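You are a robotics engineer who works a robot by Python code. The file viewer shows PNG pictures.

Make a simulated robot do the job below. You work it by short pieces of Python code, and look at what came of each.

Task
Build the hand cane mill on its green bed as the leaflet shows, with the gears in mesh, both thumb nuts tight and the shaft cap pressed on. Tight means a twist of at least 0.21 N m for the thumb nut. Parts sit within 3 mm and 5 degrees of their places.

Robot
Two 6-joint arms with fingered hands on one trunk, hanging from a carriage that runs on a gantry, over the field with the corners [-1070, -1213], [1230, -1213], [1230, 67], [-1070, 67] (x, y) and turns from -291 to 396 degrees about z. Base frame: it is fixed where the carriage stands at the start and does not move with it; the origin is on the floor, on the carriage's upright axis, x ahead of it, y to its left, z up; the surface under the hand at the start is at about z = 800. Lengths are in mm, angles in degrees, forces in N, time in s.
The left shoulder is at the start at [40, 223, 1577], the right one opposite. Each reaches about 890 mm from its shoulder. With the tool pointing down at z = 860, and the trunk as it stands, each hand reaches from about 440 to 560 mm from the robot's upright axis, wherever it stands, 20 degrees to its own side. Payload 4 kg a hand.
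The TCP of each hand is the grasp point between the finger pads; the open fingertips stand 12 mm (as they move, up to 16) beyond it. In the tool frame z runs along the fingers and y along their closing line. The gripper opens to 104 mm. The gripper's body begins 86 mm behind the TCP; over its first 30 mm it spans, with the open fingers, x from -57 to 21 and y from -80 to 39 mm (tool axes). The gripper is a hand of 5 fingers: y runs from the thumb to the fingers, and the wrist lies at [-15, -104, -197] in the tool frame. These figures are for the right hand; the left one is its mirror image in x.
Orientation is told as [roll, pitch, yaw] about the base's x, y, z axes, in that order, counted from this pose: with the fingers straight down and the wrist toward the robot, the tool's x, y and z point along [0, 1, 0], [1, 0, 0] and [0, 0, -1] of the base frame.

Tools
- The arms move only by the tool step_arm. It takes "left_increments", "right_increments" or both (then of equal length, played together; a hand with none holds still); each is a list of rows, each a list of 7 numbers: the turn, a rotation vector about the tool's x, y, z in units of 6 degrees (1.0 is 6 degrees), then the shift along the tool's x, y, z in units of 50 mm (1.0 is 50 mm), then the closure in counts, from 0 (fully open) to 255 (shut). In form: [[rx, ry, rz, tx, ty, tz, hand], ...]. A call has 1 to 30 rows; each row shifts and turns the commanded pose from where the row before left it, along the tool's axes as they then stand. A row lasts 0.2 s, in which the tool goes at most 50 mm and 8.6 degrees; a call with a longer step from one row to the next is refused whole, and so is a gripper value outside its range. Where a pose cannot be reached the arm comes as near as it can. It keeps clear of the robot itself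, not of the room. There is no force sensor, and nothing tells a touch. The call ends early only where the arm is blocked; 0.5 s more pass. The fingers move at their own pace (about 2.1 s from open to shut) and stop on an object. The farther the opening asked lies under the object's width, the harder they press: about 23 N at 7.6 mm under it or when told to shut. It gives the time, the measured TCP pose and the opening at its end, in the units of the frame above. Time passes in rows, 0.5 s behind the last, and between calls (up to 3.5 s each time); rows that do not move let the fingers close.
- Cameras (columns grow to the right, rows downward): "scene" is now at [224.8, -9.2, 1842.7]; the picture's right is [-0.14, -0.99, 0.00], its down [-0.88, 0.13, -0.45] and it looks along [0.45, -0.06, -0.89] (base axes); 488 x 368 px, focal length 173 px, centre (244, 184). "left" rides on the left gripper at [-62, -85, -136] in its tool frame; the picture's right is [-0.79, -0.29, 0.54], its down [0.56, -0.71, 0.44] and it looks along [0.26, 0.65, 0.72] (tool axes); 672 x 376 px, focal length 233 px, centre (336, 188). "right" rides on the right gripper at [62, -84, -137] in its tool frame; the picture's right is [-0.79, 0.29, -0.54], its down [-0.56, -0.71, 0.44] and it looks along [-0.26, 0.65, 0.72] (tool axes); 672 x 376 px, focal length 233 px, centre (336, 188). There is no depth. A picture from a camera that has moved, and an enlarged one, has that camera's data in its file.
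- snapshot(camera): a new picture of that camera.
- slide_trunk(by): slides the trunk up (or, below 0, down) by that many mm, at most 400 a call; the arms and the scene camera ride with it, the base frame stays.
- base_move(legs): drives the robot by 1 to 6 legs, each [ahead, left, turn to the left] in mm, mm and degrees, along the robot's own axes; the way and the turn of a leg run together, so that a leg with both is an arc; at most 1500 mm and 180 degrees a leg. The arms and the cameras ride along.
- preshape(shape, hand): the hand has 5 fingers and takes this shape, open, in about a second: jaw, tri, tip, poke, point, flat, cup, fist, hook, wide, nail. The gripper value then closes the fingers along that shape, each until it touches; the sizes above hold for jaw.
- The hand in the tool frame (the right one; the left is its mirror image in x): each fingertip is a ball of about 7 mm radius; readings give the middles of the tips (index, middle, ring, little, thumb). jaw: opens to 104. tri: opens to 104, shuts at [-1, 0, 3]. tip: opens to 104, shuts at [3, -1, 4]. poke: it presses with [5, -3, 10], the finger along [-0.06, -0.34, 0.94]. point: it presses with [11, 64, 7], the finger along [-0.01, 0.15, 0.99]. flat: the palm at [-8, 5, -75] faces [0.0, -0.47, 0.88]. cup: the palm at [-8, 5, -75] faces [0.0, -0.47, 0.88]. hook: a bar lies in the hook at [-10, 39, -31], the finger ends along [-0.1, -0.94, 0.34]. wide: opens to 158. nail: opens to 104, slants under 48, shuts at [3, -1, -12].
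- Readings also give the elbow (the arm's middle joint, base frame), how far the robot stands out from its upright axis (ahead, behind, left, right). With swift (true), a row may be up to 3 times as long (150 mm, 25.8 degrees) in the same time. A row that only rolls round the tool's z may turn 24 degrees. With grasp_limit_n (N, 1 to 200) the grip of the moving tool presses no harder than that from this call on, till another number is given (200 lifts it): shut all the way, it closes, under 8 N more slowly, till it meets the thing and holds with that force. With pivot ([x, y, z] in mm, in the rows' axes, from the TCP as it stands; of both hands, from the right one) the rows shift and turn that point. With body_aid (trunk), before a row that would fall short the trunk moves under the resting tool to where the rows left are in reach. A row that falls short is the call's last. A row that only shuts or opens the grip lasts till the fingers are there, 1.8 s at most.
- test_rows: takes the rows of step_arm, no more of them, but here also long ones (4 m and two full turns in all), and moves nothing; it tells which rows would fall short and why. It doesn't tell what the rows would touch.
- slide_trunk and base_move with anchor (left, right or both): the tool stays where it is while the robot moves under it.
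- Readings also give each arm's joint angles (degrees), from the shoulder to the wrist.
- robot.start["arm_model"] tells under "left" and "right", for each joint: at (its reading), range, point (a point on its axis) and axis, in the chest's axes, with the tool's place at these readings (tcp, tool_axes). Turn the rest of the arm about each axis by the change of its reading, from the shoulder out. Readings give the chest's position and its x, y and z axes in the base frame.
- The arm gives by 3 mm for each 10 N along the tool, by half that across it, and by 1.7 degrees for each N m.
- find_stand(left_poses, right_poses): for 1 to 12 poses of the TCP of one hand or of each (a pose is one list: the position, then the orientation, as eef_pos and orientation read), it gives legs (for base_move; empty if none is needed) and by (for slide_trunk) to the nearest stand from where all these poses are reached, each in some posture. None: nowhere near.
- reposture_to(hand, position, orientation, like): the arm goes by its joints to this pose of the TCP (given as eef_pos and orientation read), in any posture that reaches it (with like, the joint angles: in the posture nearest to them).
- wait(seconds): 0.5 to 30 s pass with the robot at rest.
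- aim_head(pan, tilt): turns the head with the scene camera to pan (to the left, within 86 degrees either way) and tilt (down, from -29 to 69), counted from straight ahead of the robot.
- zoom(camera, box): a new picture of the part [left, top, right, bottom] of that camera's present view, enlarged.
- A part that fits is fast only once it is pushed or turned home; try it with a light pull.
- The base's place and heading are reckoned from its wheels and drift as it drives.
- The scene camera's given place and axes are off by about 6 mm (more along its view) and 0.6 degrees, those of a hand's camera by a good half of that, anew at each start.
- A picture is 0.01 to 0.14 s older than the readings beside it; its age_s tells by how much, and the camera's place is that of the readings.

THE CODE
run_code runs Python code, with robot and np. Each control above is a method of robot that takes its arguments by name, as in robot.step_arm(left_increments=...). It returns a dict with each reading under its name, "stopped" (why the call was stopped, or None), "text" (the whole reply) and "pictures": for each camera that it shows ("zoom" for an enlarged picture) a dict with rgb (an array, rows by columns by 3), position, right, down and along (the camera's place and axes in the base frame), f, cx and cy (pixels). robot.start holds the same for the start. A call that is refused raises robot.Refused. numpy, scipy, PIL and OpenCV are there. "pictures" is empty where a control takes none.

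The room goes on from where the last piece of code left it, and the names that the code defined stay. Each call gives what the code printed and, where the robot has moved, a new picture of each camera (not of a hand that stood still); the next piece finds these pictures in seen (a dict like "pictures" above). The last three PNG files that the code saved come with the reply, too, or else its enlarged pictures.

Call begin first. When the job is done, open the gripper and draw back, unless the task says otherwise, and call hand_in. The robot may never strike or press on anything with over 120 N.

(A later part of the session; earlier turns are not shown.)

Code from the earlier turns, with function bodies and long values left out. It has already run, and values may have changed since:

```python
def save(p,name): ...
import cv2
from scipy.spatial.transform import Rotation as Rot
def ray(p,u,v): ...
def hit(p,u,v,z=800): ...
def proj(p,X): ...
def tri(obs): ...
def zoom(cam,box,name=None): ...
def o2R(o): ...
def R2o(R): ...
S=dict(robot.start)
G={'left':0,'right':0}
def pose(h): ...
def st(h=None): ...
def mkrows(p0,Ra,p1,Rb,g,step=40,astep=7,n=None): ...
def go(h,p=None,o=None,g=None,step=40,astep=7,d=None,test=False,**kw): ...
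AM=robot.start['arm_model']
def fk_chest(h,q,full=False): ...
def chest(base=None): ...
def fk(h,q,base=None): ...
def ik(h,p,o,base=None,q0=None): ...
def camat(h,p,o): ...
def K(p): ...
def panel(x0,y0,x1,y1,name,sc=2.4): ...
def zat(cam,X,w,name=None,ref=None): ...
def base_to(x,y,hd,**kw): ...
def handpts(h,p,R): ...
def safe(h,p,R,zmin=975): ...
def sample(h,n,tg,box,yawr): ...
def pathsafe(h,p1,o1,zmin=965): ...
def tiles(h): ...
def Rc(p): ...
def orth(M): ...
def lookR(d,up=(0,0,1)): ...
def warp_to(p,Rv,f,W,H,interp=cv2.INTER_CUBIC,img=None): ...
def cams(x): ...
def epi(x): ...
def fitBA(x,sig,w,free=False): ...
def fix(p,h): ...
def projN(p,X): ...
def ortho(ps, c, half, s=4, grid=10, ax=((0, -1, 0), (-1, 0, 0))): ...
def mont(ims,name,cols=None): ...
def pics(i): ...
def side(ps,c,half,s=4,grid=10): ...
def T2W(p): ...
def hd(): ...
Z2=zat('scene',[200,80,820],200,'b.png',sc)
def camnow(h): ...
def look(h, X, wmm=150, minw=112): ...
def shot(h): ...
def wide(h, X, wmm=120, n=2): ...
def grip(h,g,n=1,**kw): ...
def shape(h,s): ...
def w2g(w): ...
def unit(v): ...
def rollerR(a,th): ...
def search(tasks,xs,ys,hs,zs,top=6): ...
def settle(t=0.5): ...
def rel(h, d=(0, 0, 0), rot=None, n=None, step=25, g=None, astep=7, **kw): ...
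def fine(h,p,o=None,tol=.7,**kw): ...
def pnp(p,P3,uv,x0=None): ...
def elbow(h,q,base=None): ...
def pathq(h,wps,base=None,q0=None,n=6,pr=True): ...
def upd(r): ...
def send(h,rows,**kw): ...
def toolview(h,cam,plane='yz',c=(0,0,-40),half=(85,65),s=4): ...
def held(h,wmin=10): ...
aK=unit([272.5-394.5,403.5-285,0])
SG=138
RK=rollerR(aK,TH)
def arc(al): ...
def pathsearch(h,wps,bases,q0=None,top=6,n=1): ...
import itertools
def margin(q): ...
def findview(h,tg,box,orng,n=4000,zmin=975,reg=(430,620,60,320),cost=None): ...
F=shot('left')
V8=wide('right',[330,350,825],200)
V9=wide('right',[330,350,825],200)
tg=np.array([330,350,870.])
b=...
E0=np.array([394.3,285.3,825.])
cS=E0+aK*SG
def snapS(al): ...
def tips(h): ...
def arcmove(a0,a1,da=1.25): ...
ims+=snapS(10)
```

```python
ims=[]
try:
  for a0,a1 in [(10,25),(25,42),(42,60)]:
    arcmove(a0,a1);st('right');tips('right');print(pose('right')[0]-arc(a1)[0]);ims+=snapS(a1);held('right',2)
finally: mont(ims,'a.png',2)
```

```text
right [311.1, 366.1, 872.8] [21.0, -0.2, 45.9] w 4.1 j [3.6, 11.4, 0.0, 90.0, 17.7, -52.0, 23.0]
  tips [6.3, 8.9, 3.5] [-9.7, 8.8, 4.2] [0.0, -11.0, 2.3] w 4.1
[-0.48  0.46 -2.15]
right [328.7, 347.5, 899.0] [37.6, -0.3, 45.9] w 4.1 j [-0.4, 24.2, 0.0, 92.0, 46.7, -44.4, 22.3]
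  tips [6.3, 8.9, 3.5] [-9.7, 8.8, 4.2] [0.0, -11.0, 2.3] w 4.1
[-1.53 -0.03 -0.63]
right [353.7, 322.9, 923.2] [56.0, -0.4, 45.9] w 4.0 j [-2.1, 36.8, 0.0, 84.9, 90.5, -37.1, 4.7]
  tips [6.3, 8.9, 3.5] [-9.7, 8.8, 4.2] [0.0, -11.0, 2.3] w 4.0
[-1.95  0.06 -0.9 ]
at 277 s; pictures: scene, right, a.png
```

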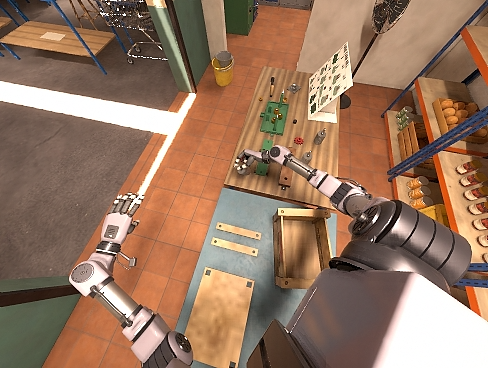

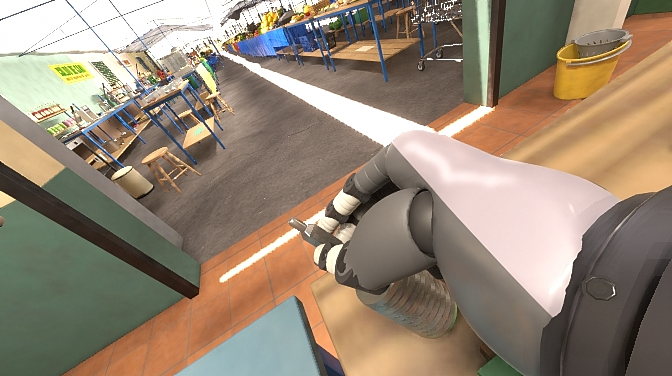

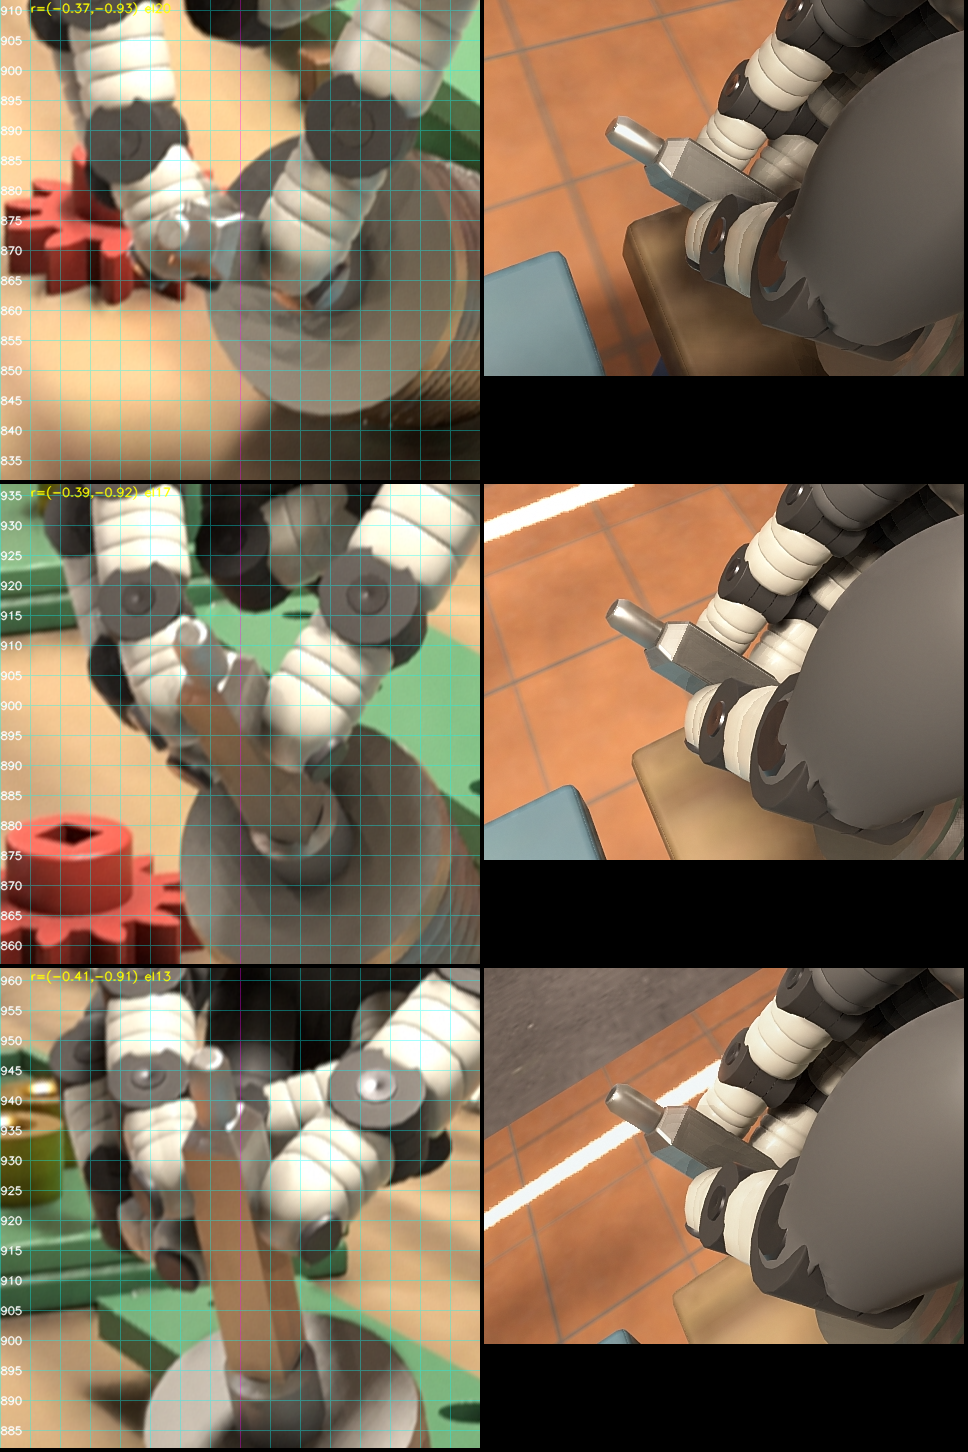

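```python
arcmove(60,78);st('right');tips('right');ims=snapS(78);mont(ims,'a.png')
sc=robot.snapshot(camera='scene')['pictures']['scene'];zat('scene',[480,50,930],110,'b.png',sc);print(elbow('right',S['right_joint angles'])[5])
```

```text
right [385.6, 292.8, 939.0] [74.2, -0.5, 45.7] w 3.7 j [4.2, 41.3, 0.0, 61.0, 131.5, -51.6, -22.7]
  tips [5.8, 7.9, 3.9] [-9.7, 8.8, 4.2] [-0.1, -11.1, 3.2] w 3.7
[450.38  82.51 976.33]
at 281 s; pictures: scene, right, a.png, b.png
```

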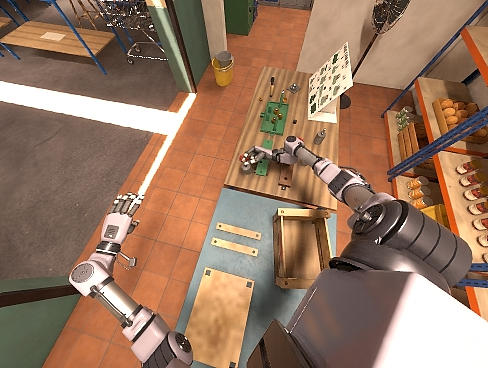

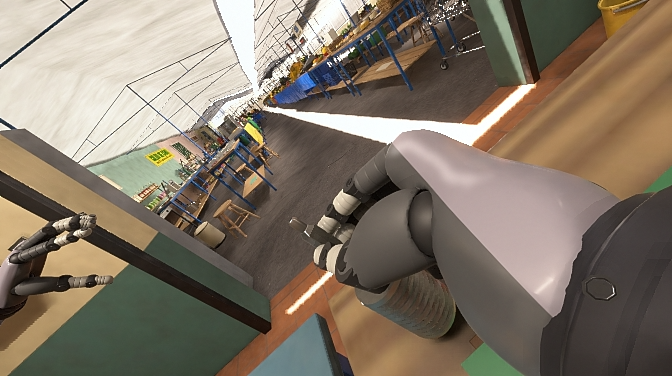

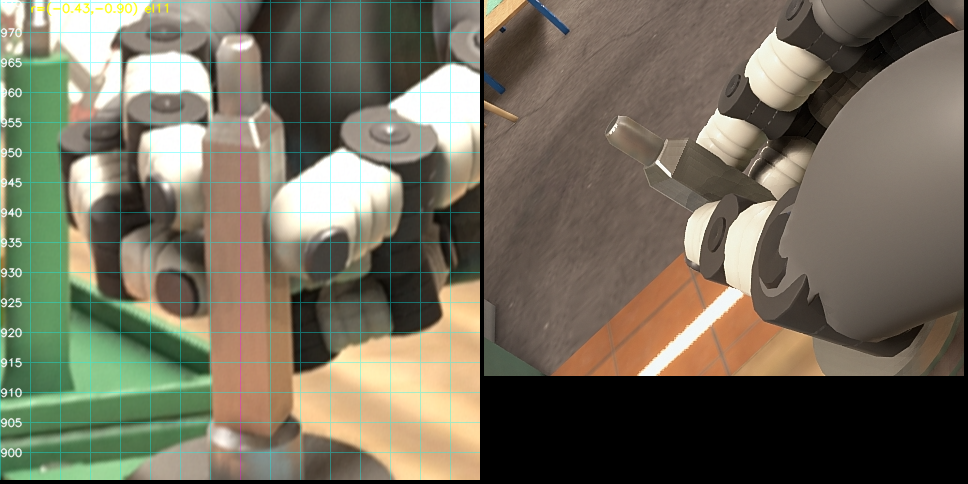

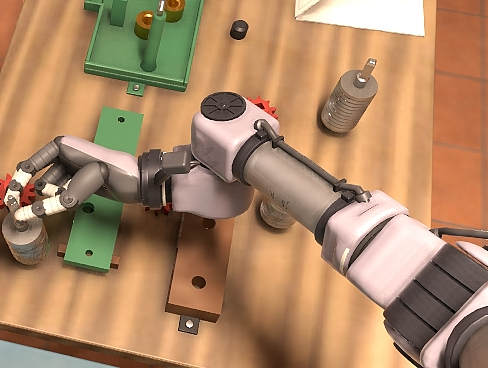

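```python
arcmove(78,90);st('right');tips('right');p0=pose('right')[0];ims=snapS(90)
cR=[405,277,885];ims2=[side(look('left',cR,220),cR,(50,100),4)]
rel('right',(0,0,8),n=4);settle(2);st('right');tips('right');print(pose('right')[0]-p0);ims+=snapS(90);ims2.append(side(look('left',cR,220),cR,(50,100),4))
mont(ims,'a.png',2);mont(ims2,'b.png')
```

```text
right [408.5, 274.6, 938.3] [86.1, -0.4, 45.4] w 3.8 j [20.4, 38.5, 0.0, 26.9, 137.6, -75.1, -32.7]
  tips [5.7, 8.8, 3.8] [-9.7, 8.8, 4.2] [-0.1, -11.1, 3.2] w 3.8
right [405.0, 273.0, 944.3] [85.9, -0.1, 45.6] w 3.4 j [15.5, 39.6, 0.0, 35.4, 139.6, -71.0, -29.9]
  tips [5.8, 7.8, 3.9] [-9.9, 8.2, 3.3] [-1.6, -11.3, 2.5] w 3.4
[-3.5 -1.6  6. ]
at 286 s; pictures: scene, right, a.png, b.png
```

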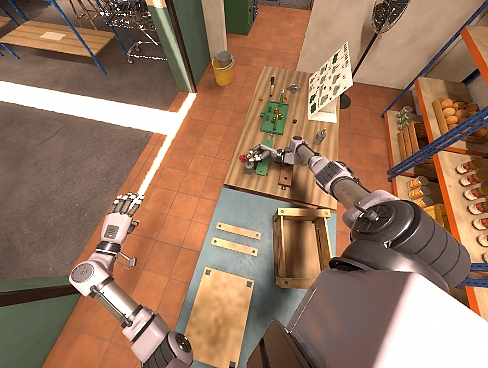

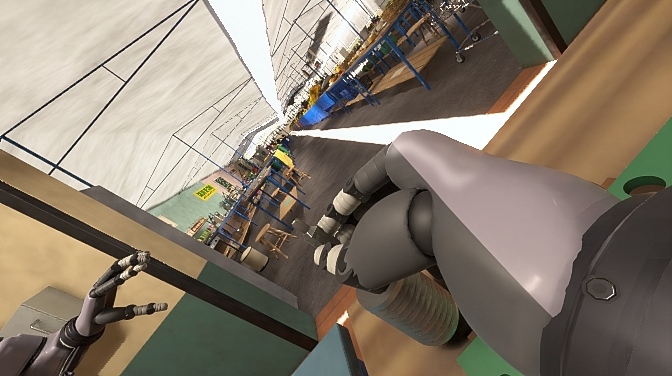

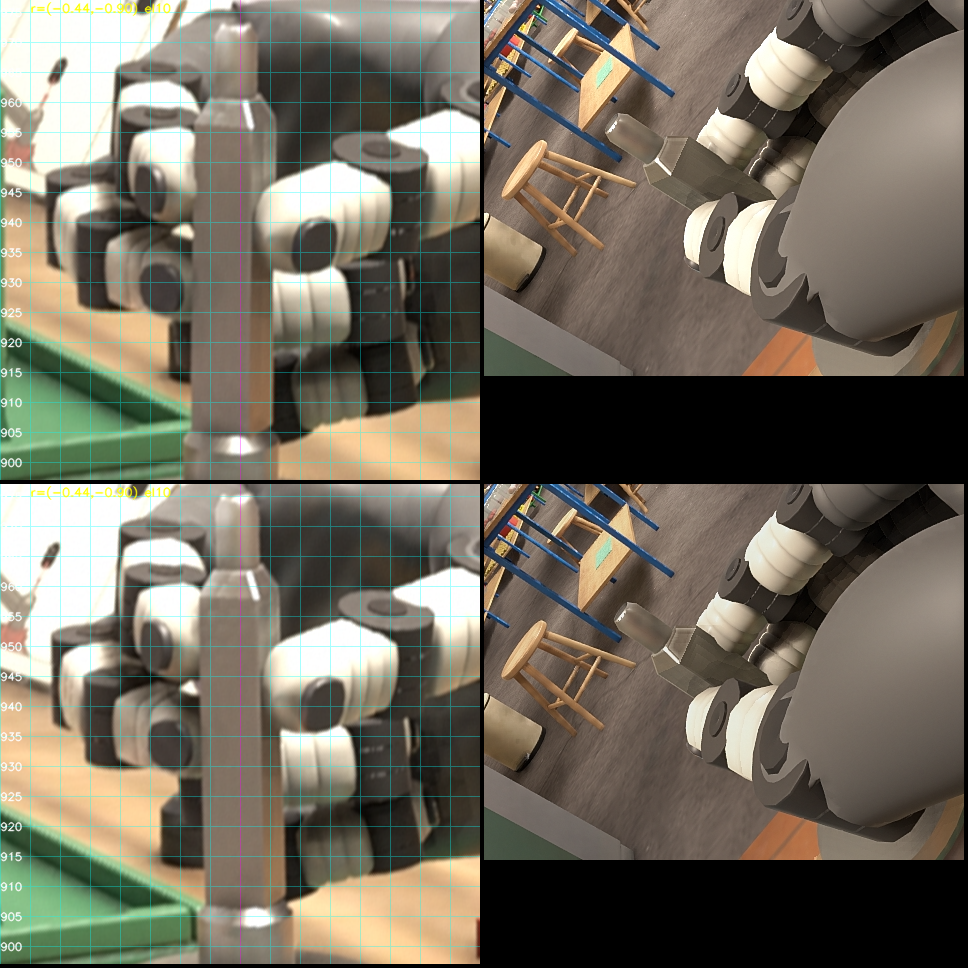

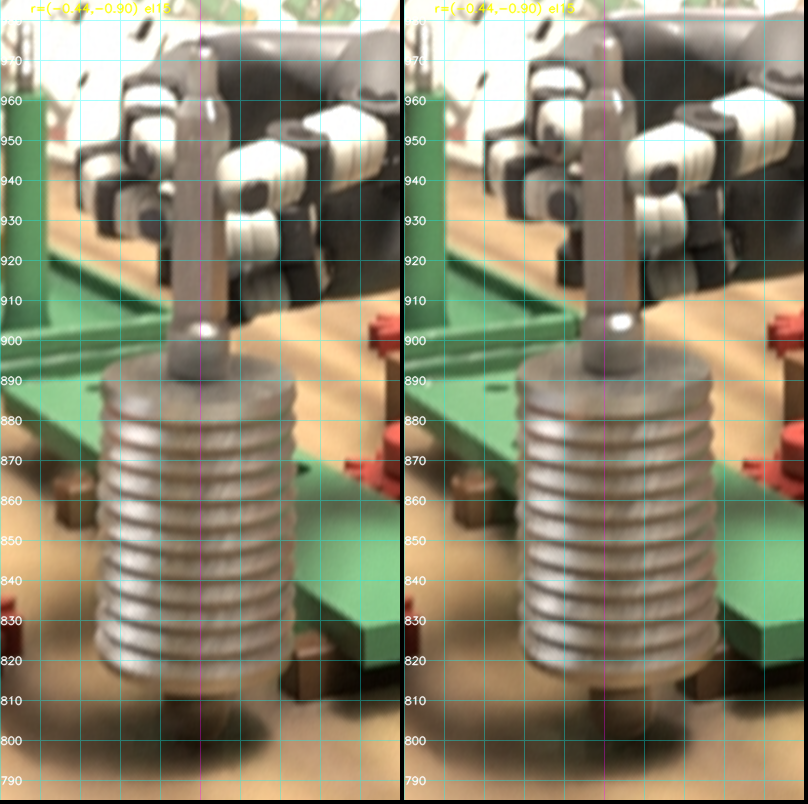

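```python
ims=[]
def tipview(): return zoom('right',[270,200,382,263])['rgb'][:,:400].copy()
ims.append(tipview())
for k in range(3):
    rel('right',(0,0,5),n=3);st('right');ims.append(tipview())
settle(5);ims.append(tipview());rel('right',(-10,10,0),n=10);ims.append(tipview());st('right');tips('right')
for i in ims:
    for x_ in range(0,400,40): cv2.line(i,(x_,0),(x_,376),(0,255,255),1);cv2.line(i,(0,x_),(400,x_),(0,255,255),1)
mont(ims,'a.png',3);mont([side(look('left',cR,220),cR,(50,110),4)],'b.png')
```

```text
right [404.5, 274.4, 949.5] [85.9, -0.1, 45.6] w 3.5 j [13.7, 40.3, 0.0, 39.2, 140.5, -69.1, -28.4]
right [405.9, 273.2, 955.8] [85.9, -0.1, 45.6] w 3.5 j [12.2, 41.0, 0.0, 41.9, 141.3, -67.8, -27.4]
right [405.8, 274.6, 960.1] [85.9, -0.2, 45.7] w 3.5 j [11.3, 41.5, 0.0, 43.8, 141.8, -66.9, -26.6]
right [395.5, 284.4, 960.4] [85.8, -0.2, 45.6] w 3.4 j [9.4, 40.9, 0.0, 48.3, 141.9, -63.6, -25.7]
  tips [5.6, 7.8, 4.4] [-9.9, 8.2, 3.3] [0.3, -11.5, 3.1] w 3.4
at 298 s; pictures: scene, right, a.png, b.png
```

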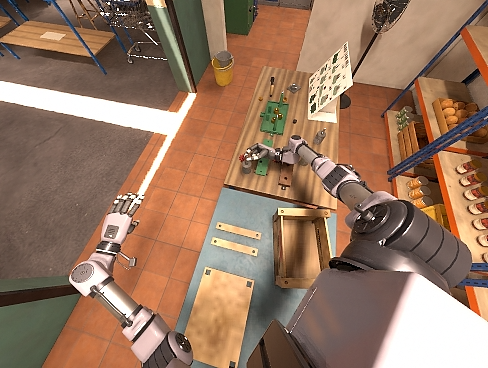

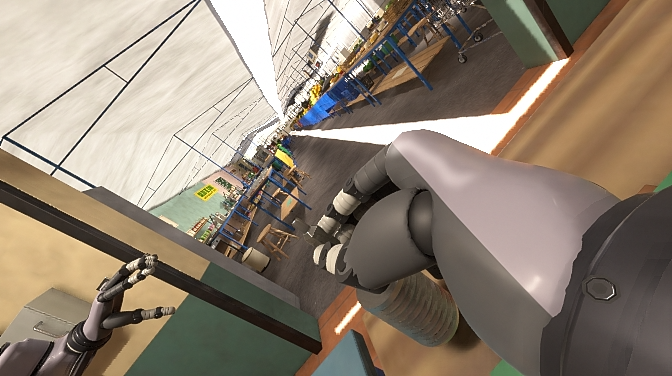

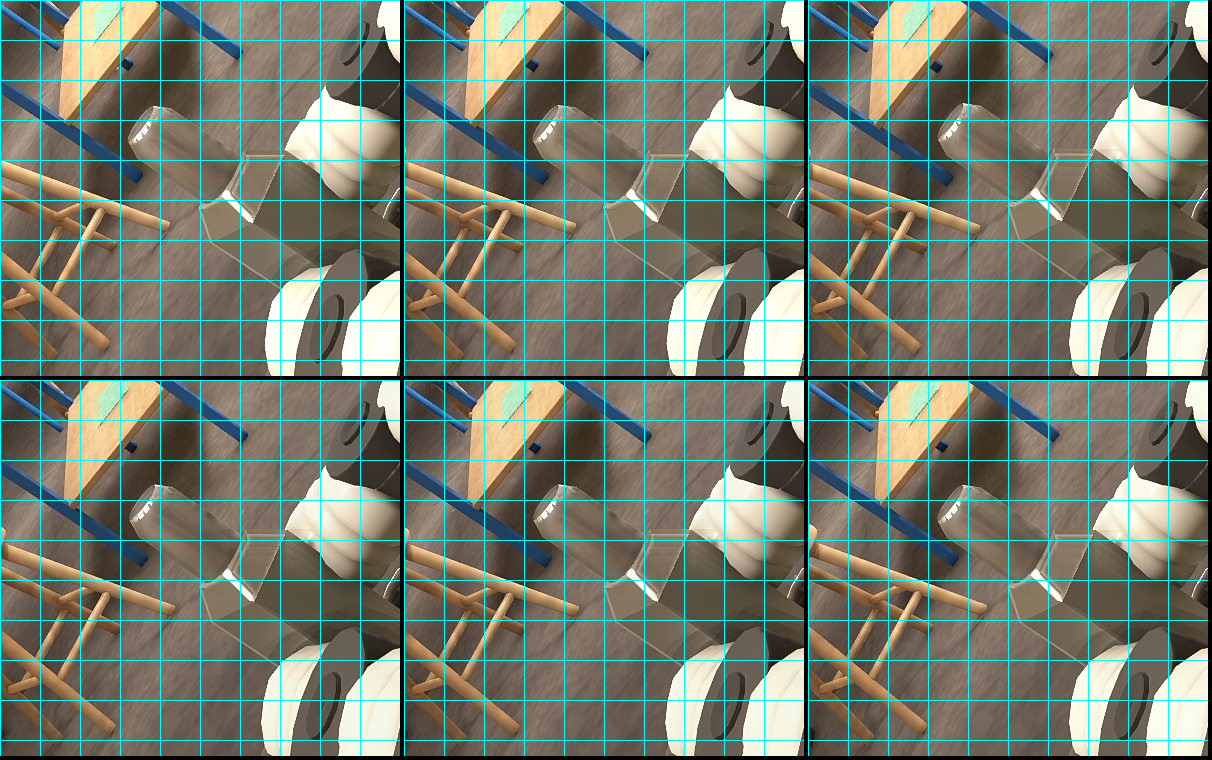

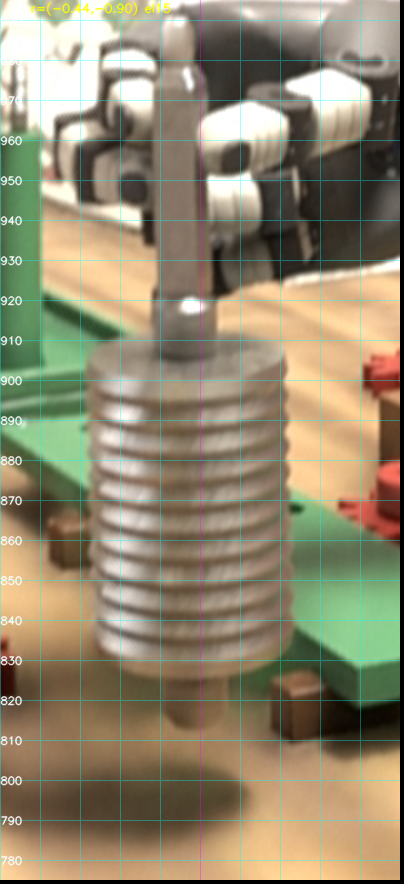

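```python
def armspheres(h,q,base=None):
    c,C=chest(base);m=AM[h];R=np.eye(3);t=np.zeros(3);pts=[];axs=[]
    for i in range(7):
        a=np.array(m['axis'][i]);p=np.array(m['point'][i]);pts.append(c+C@(R@p+t));axs.append(C@R@a)
        if np.linalg.norm(a)<.5: continue
        Ri=Rot.from_rotvec(a/np.linalg.norm(a)*np.radians(q[i]-m['at'][i])).as_matrix();t=t+R@(p-Ri@p);R=R@Ri
    fe=pts[4]+axs[4]*((pts[5]-pts[4])@axs[4]);out=[(pts[3],75),((pts[3]+pts[4])/2,70),(pts[5],62),(fe,58)]
    out+=[(pts[4]+(fe-pts[4])*s,52) for s in (0,.2,.4,.6,.8)]
    p,Rt=fk(h,q,base);sg=1 if h=='right' else -1
    out+=[(p+Rt@(np.array(v)*[sg,1,1]),r) for v,r in [((-15,-65,-145),45),((-15,-30,-105),42),((62,-84,-137),28),((-15,15,-80),40)]]
    return out
LP=np.array([[897,-15,800],[1312,9,800],[897,-135,1140]],float)
def leafdist(p):
    # distance to the leaflet's box
    lo=np.array([890,-215,800]);hi=np.array([1325,10,1145.]);d=np.linalg.norm(np.maximum(0,np.maximum(lo-p,p-hi)))
    n=unit([0,340,120]);return max(d,(p-np.array([897,0,800]))@n)
OBS={'s1':((704,-86),25,892),'s1s':((704,-86),8,932),'s2':((532,-18),25,892),'s2s':((532,-18),8,932),'pn':((742,186.5),9,936),'pf':((958,186.8),9,936),'crank':((1063,267),12,885)}
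def clear(h,q,base=None,obs=None):
    best=(1e9,'')
    for p,r in armspheres(h,q,base):
        ds=[(p[2]-825-r,'table'),(leafdist(p)-r,'leaf')]
        for k,(xy,rr,top) in (obs or OBS).items(): ds.append((np.hypot(max(0,np.linalg.norm(p[:2]-xy)-rr),max(0,p[2]-top))-r,k))
        best=min(best,min(ds))
    return round(best[0]),best[1]
print(clear('right',S['right_joint angles']))
res=[];q0=np.array([10,25,0,60,120,-55,-20.])
for yaw in [-15,-5,5,15]:
  for b in itertools.product([100,170,240,310],[-60,0,60],[15,25,35,45],[1340,1400]):
    q,e=ik('right',[850,168,951],[86,0,yaw],b,q0)
    if e>1 or margin(q)<0 or q[5]>0 or q[4]<0: continue
    q2,e2=ik('right',[850,168,1020],[86,0,yaw],b,q)
    if e2>1: continue
    cl=clear('right',q,b);res.append((min(margin(q),margin(q2),cl[0]/2),yaw,b,q.round(),q2.round(),cl))
res.sort(key=lambda a:-a[0])
for r_ in res[:10]: print(*r_)
```

```text
(46, 's2s')
10.0 15 (170, -60, 35, 1340) [ 28.  14.   0.  58. 101. -40.  -3.] [ 24.  14.   0.  76.  84. -39.  19.] (20, 'leaf')
10.0 15 (170, -60, 45, 1340) [ 16.  26.   0.  70. 113. -32.  -2.] [ 13.  28.   0.  86.  93. -28.  24.] (20, 'leaf')
10.0 15 (170, 0, 25, 1340) [ 34.   9.   0.  49.  99. -49.  -8.] [ 29.   9.   0.  70.  85. -48.  13.] (20, 'leaf')
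10.0 15 (170, 0, 35, 1340) [ 22.  21.   0.  65. 107. -42.  -2.] [ 19.  22.   0.  81.  92. -39.  19.] (20, 'leaf')
10.0 15 (170, 0, 45, 1340) [ 10.  34.   0.  73. 126. -33.  -7.] [  6.  39.   0.  89. 111. -25.  16.] (20, 'leaf')
10.0 15 (170, 60, 25, 1340) [ 29.  15.   0.  56. 103. -51.  -5.] [ 25.  16.   0.  74.  92. -49.  14.] (20, 'leaf')
10.0 15 (170, 60, 35, 1340) [ 17.  28.   0.  67. 115. -43.  -4.] [ 13.  31.   0.  84. 105. -38.  15.] (20, 'leaf')
10.0 15 (240, -60, 35, 1340) [ 14.  10.   0.  80.  89. -35.   9.] [ 13.  10.   0.  93.  72. -37.  29.] (20, 'leaf')
10.0 15 (240, -60, 35, 1400) [ 18.  11.   0.  62. 107. -38. -13.] [ 14.  10.   0.  82.  86. -35.  12.] (20, 'leaf')
10.0 15 (240, -60, 45, 1340) [  4.  23.   0.  88. 101. -24.  10.] [  2.  24.   0. 101.  75. -24.  38.] (20, 'leaf')
at 298 s; pictures: none, as the robot has not moved
```

```python
_=pathq('right',[([395,284,1085],pose('right')[1])],n=3)
rel('right',(0,0,125),step=10);st('right');held('right',2);ims=[tipview()]
base_to(100,40,63.6);st();held('right',2);ims.append(tipview())
mont(ims,'a.png')
```

```text
[ 395.  284. 1002.] [  3.  46.   0.  62. 146. -56. -20.] 0.0 elbow [ 255. -106. 1167.] wrist [ 464.   71. 1001.]
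[ 395.  284. 1043.] [ -2.  52.   0.  72. 151. -49. -17.] 0.0 elbow [ 267. -133. 1191.] wrist [ 463.   71. 1043.]
[ 395.  284. 1085.] [ -6.  58.   0.  80. 157. -44. -16.] 0.0 elbow [ 283. -153. 1222.] wrist [ 463.   71. 1084.]
right [396.3, 282.7, 1084.1] [85.8, -0.1, 45.6] w 3.6 j [-6.3, 58.4, 0.0, 79.4, 157.4, -44.3, -16.1]
left [319.6, 631.3, 1034.1] [19.2, -45.8, -9.9] w 103.7 j [22.2, 1.7, 0.0, 83.0, 76.8, -61.6, -82.8]
right [699.2, 294.1, 1084.4] [85.8, -0.2, 45.6] w 3.5 j [-6.3, 58.4, 0.0, 79.4, 157.5, -44.4, -16.2]
base [99.3, 38.8, 63.7] chest [101.2, 39.3, 1404.4] t 303.0
at 303 s; pictures: scene, right, left, a.png
```

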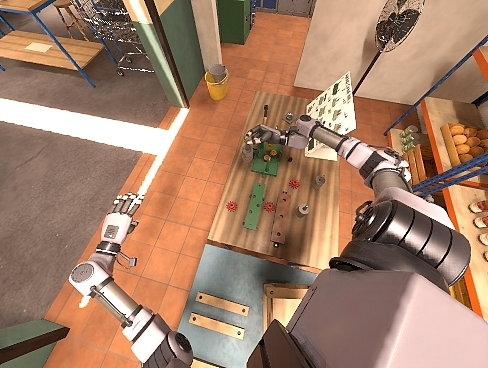

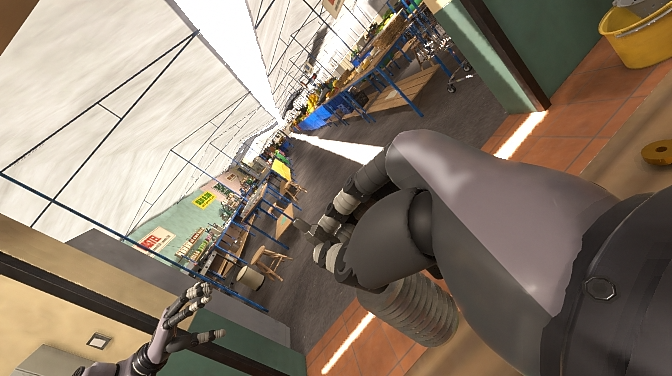

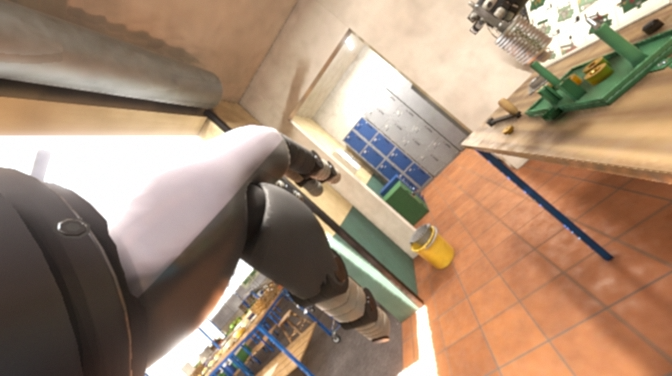

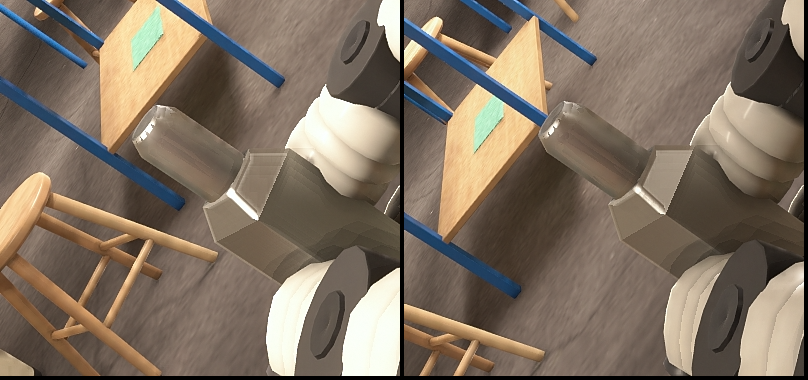

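```python
bx,by,bh=S['robot x, y, heading'];q=np.array(S['right_joint angles']);P,R=pose('right')
for b in [[100,40,55,1404],[100,40,45,1404],[100,40,34,1404],[200,40,34,1404],[200,40,34,1370]]:
    q,e=ik('right',P,R,b,q);print(q,e,clear('right',q,b))
r=upd(robot.base_move(legs=[[0,0,-29.7]],anchor='right'));st();held('right',2);ims=[tipview()]
base_to(200,40,34,anchor='right');st();ims.append(tipview())
mont(ims,'a.png')
```

```text
[  9.52  42.9    0.    79.09 126.85 -51.12   1.81] 0.0 (99, 'pn')
[ 23.32  26.79   0.    72.11 107.17 -62.28   7.14] 0.0 (99, 'pn')
[ 36.4   11.9    0.    57.61  94.61 -71.24   3.23] 0.0 (99, 'pn')
[ 17.47   7.29   0.    88.31  86.55 -66.75  16.04] 0.0 (88, 's2s')
[ 17.71   7.49   0.    93.94  84.27 -67.25  22.39] 0.0 (61, 's2s')
left [581.6, 447.9, 1034.0] [19.3, -45.9, -39.2] w 103.7 j [22.2, 1.7, 0.0, 83.0, 76.8, -61.5, -82.8]
right [696.9, 298.0, 1085.8] [85.9, -0.1, 45.9] w 3.2 j [35.6, 12.1, 0.0, 58.9, 94.6, -70.9, 3.8]
base [101.0, 38.5, 34.8] chest [101.2, 39.4, 1404.4] t 307.6
left [687.6, 442.3, 1033.6] [19.3, -45.9, -39.9] w 103.7 j [22.2, 1.7, 0.0, 83.0, 76.8, -61.6, -82.8]
right [696.8, 298.4, 1085.4] [85.8, -0.1, 45.9] w 3.6 j [17.7, 6.3, 0.0, 88.1, 85.6, -67.3, 16.0]
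base [203.1, 39.8, 33.9] chest [200.9, 41.1, 1405.5] t 310.9
at 311 s; pictures: scene, right, left, a.png
```

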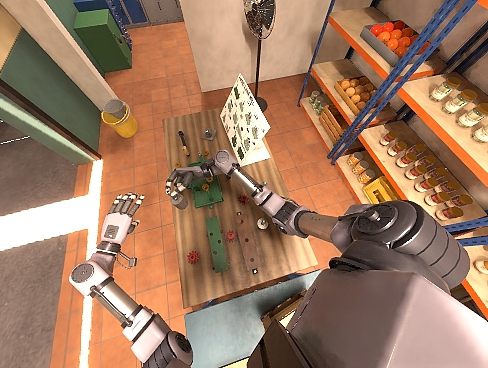

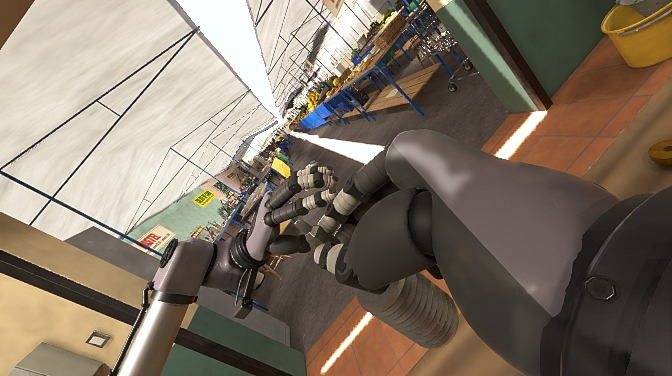

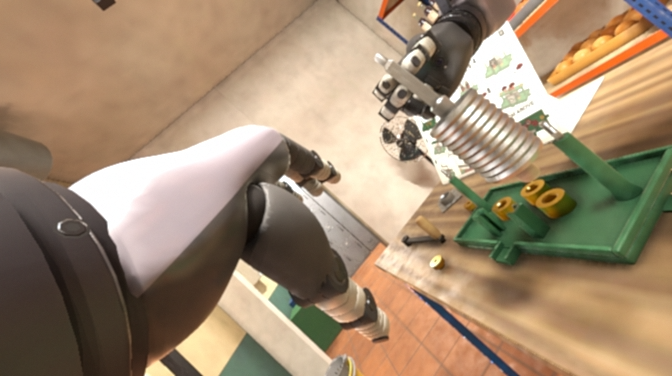

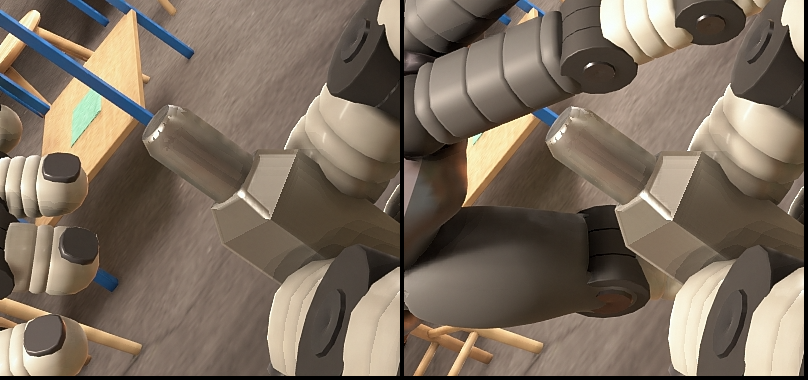

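```python
for q,e in pathq('right',[([850,168,1090],[86,0,8]),([850,168,951],[86,0,8])],n=3): print(clear('right',q))
go('right',[850,168,1090],[86,0,8],step=10,astep=2);go('right',[850,168,1000],[86,0,8],step=10);settle();st('right');held('right',2)
BK=np.array([850,171.2,834]);L1=look('left',[850,171,900],200);L1b=look('left',[850,171,850],80)
mont([side(L1,[850,171,925],(50,115),4),side(L1b,[850,171,850],(40,40),8,5),tipview()],'a.png')
```

```text
[ 748.  255. 1087.] [ 13.  13.   0.  93.  88. -55.  20.] 0.0 elbow [ 490. -130. 1086.] wrist [ 769.   32. 1086.]
[ 799.  211. 1088.] [ 10.  19.   0.  96.  87. -42.  25.] 0.0 elbow [ 491. -170. 1090.] wrist [ 771.  -10. 1087.]
[ 850.  168. 1090.] [  7.  23.   0.  97.  81. -29.  33.] 0.0 elbow [ 490. -196. 1095.] wrist [ 774.  -42. 1089.]
[ 850.  168. 1044.] [  8.  22.   0.  89.  94. -29.  17.] 0.0 elbow [ 492. -190. 1094.] wrist [ 774.  -42. 1042.]
[850. 168. 997.] [ 10.  21.   0.  77. 108. -32.  -0.] 0.0 elbow [ 500. -179. 1096.] wrist [774. -42. 996.]
[850. 168. 951.] [ 14.  20.   0.  62. 120. -37. -18.] 0.0 elbow [ 515. -160. 1100.] wrist [774. -42. 950.]
(64, 'leaf')
(57, 'leaf')
(54, 'leaf')
(48, 'leaf')
(36, 's1s')
(15, 's1s')
right [848.8, 166.6, 1000.7] [85.9, -0.1, 7.6] w 3.6 j [9.3, 21.7, 0.0, 79.4, 106.1, -30.7, 1.6]
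at 318 s; pictures: scene, right, a.png
```

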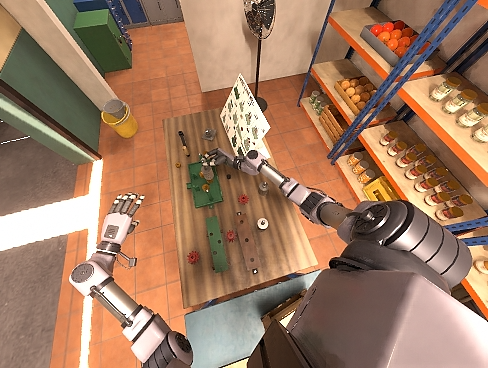

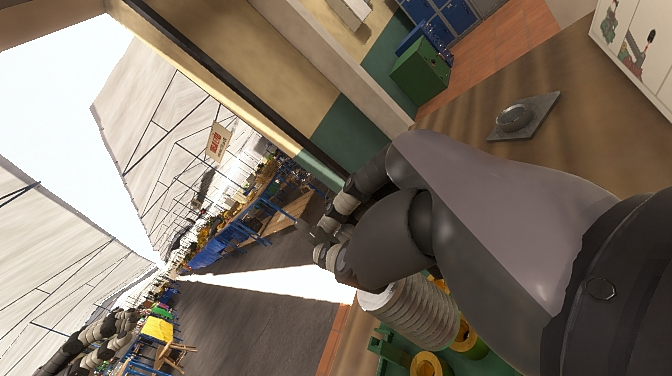

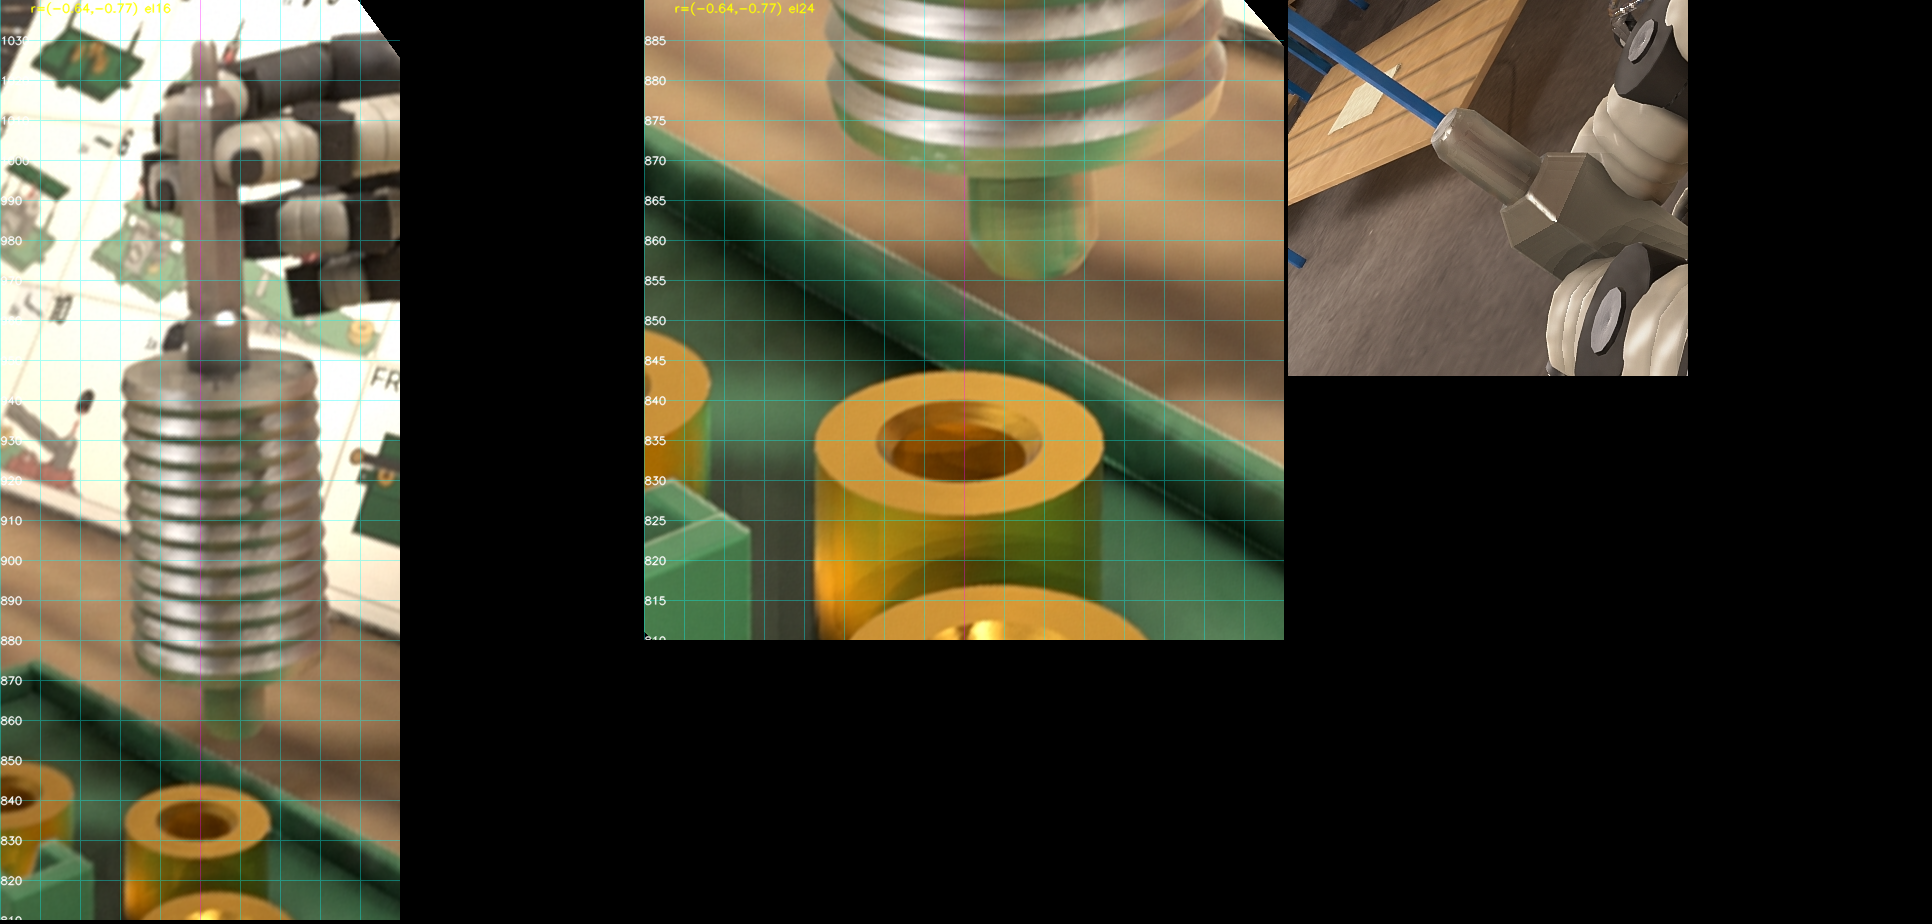

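```python
WRr=wide('right',[848,165,900],120)
def cyl_overlay(im,ps,c,half,s,circles):
    # circles: (centre, axis, radius); drawn into a side() picture
    p=ps if isinstance(ps,dict) else ps[0];c=np.array(c,float);d=c-p['position'];d[2]=0;d=unit(d);a=np.cross(d,[0,0,1]);im=im.copy();H,W=im.shape[:2]
    for cc,ax,r_ in circles:
        u=unit(np.cross(ax,[1,0.1,0]));v=np.cross(unit(ax),u);t=np.linspace(0,2*np.pi,60)
        X=np.array(cc)+r_*(np.cos(t)[:,None]*u+np.sin(t)[:,None]*v);D=X-p['position'];Y=p['position']+D*(((c-p['position'])@d)/(D@d))[:,None]
        pts=np.c_[W/2+((Y-c)@a)*s,H/2-(Y[:,2]-c[2])*s]
        cv2.polylines(im,[(pts*8).round().astype(np.int32)],True,(255,0,0),1,cv2.LINE_AA,3)
    return im
def lookat(ps,c,half,s=5):
    p=ps if isinstance(ps,dict) else ps[0];Rv=lookR(np.array(c)-p['position'])
    return ortho(ps,c,half,s,0,ax=(Rv[0],Rv[1])),Rv
def view(ps,c,half,s=5,lines=()):
    p=ps if isinstance(ps,dict) else ps[0];im,Rv=lookat(ps,c,half,s);H,W=im.shape[:2];dist=np.linalg.norm(np.array(c)-p['position'])
    for L_ in lines:
        D=(np.asarray(L_,float)-p['position'])@Rv.T;pts=np.c_[W/2+D[:,0]/D[:,2]*dist*s-.5,H/2+D[:,1]/D[:,2]*dist*s-.5]
        cv2.polylines(im,[(pts*8).round().astype(np.int32)],False,(0,255,255),1,cv2.LINE_AA,3)
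    cv2.putText(im,'r=(%.2f,%.2f) el%d %gpx/mm'%(Rv[0,0],Rv[0,1],np.degrees(np.arcsin(-Rv[2,2])),s),(4,12),0,.4,(255,255,0),1,cv2.LINE_AA)
    return im
def circ(cc,r_,ax=(0,0,1),n=48):
    ax=unit(ax);u=unit(np.cross(ax,[1,0.1,0.2]));v=np.cross(ax,u);t=np.linspace(0,2*np.pi,n+1)
    return np.array(cc,float)+r_*(np.cos(t)[:,None]*u+np.sin(t)[:,None]*v)
def rollermodel(bot,top,L=174):
    a=unit(np.array(top)-bot);bot=np.array(bot,float)
    return [circ(bot+a*s_,r_,a) for s_,r_ in [(0,6),(3,8),(22,25),(92,25),(105,8),(L-.5,3)]]
BED={'K':np.array([850,171.2,834]),'F':np.array([892.4,201.2,834]),'N':np.array([807.4,201.2,834])}
def bushes(d=(0,0,0)): return [circ(b+d,r_) for b in BED.values() for r_ in (18,10.3)]
M=rollermodel([844,165.5,857],[848.5,170,1030])+bushes()
mont([view(WRr,[848,168,900],(70,70),5,M),view(L1,[848,168,925],(50,115),4,M)],'a.png')
```

```text
at 318 s; pictures: a.png
```

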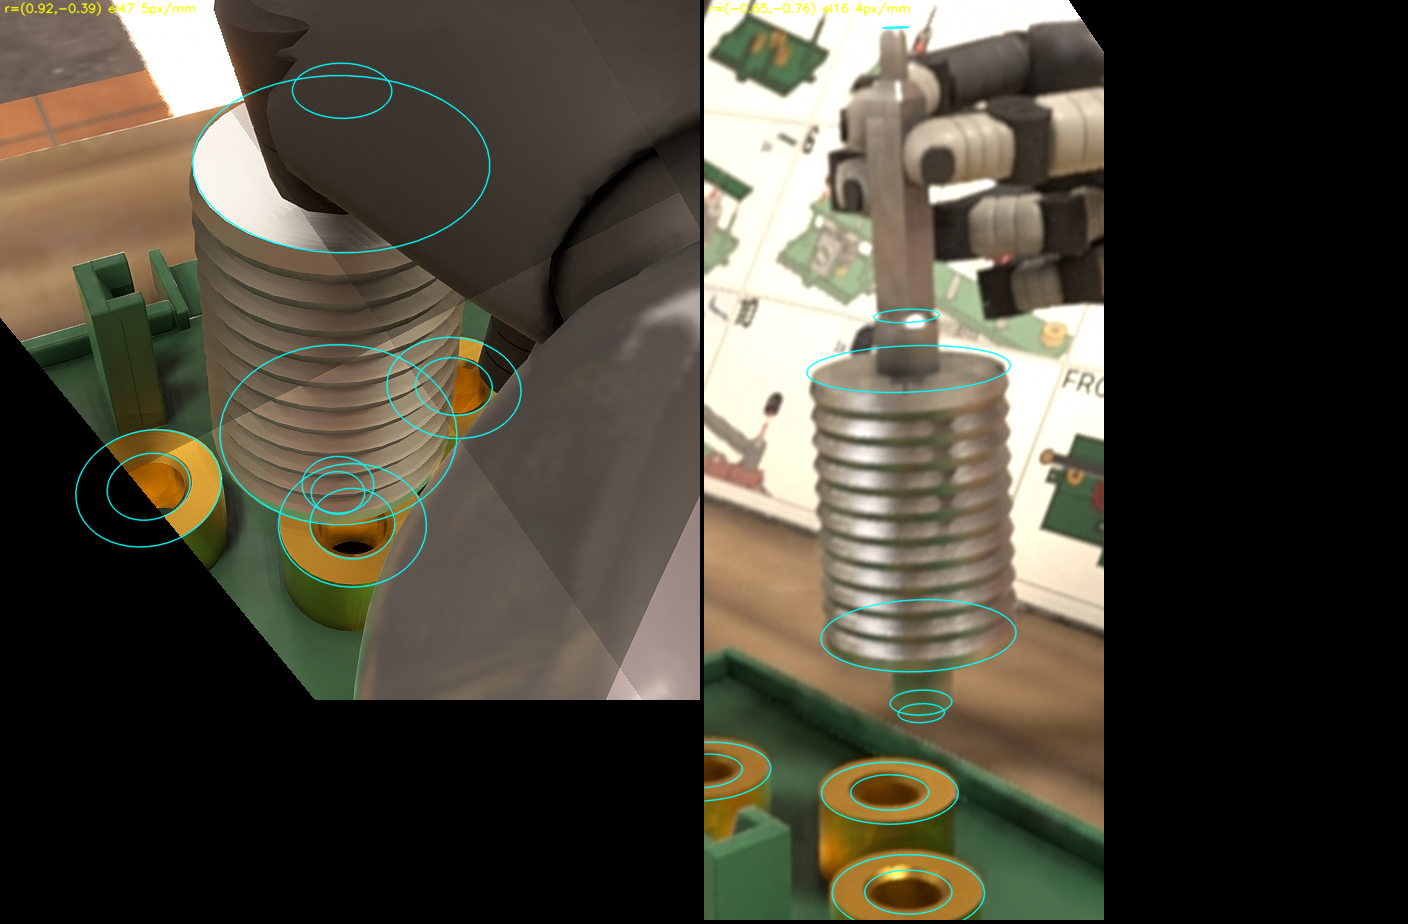

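```python
def carry(h,bot,top,newbot,newaxis=(0,0,1),yaw=0,step=8,**kw):
    # move the held part so that its point bot goes to newbot and its axis to newaxis
    p,R=pose(h);a=unit(np.array(top)-bot);v=np.cross(a,unit(newaxis));ang=np.arcsin(min(1,np.linalg.norm(v)))
    Q=Rot.from_euler('z',yaw,degrees=True).as_matrix()@(Rot.from_rotvec(unit(v)*ang).as_matrix() if ang>1e-6 else np.eye(3))
    return go(h,np.array(newbot)+Q@(p-bot),Q@R,step=step,astep=2,**kw)
carry('right',np.array([843.8,165.4,857]),[848.7,170.3,1030],[850.5,171.5,840]);settle();st('right')
def chk(bot,top,d=(0,0,0)):
    global Lc,Rcs
    Lc=[look('left',np.array(bot)+[0,0,70],210),look('left',np.array(bot)+[0,0,10],80)];Rcs=wide('right',np.array(bot)+[0,0,45],120);redraw(bot,top,d)
def redraw(bot,top,d=(0,0,0)):
    M=rollermodel(bot,top)+bushes(d);b=np.array(bot)
    mont([view(Rcs,b+[0,0,45],(50,70),6,M),view(Lc,b+[0,0,80],(45,105),4,M),view(Lc,b+[0,0,10],(35,40),9,M)],'a.png')
chk([850.5,171.5,840],[850.5,171.5,1014],(.5,.3,0))
```

```text
right [852.4, 168.2, 983.7] [87.3, -2.0, 7.8] w 3.5 j [12.4, 21.3, 0.0, 69.8, 118.6, -34.5, -13.3]
at 320 s; pictures: scene, right, a.png
```

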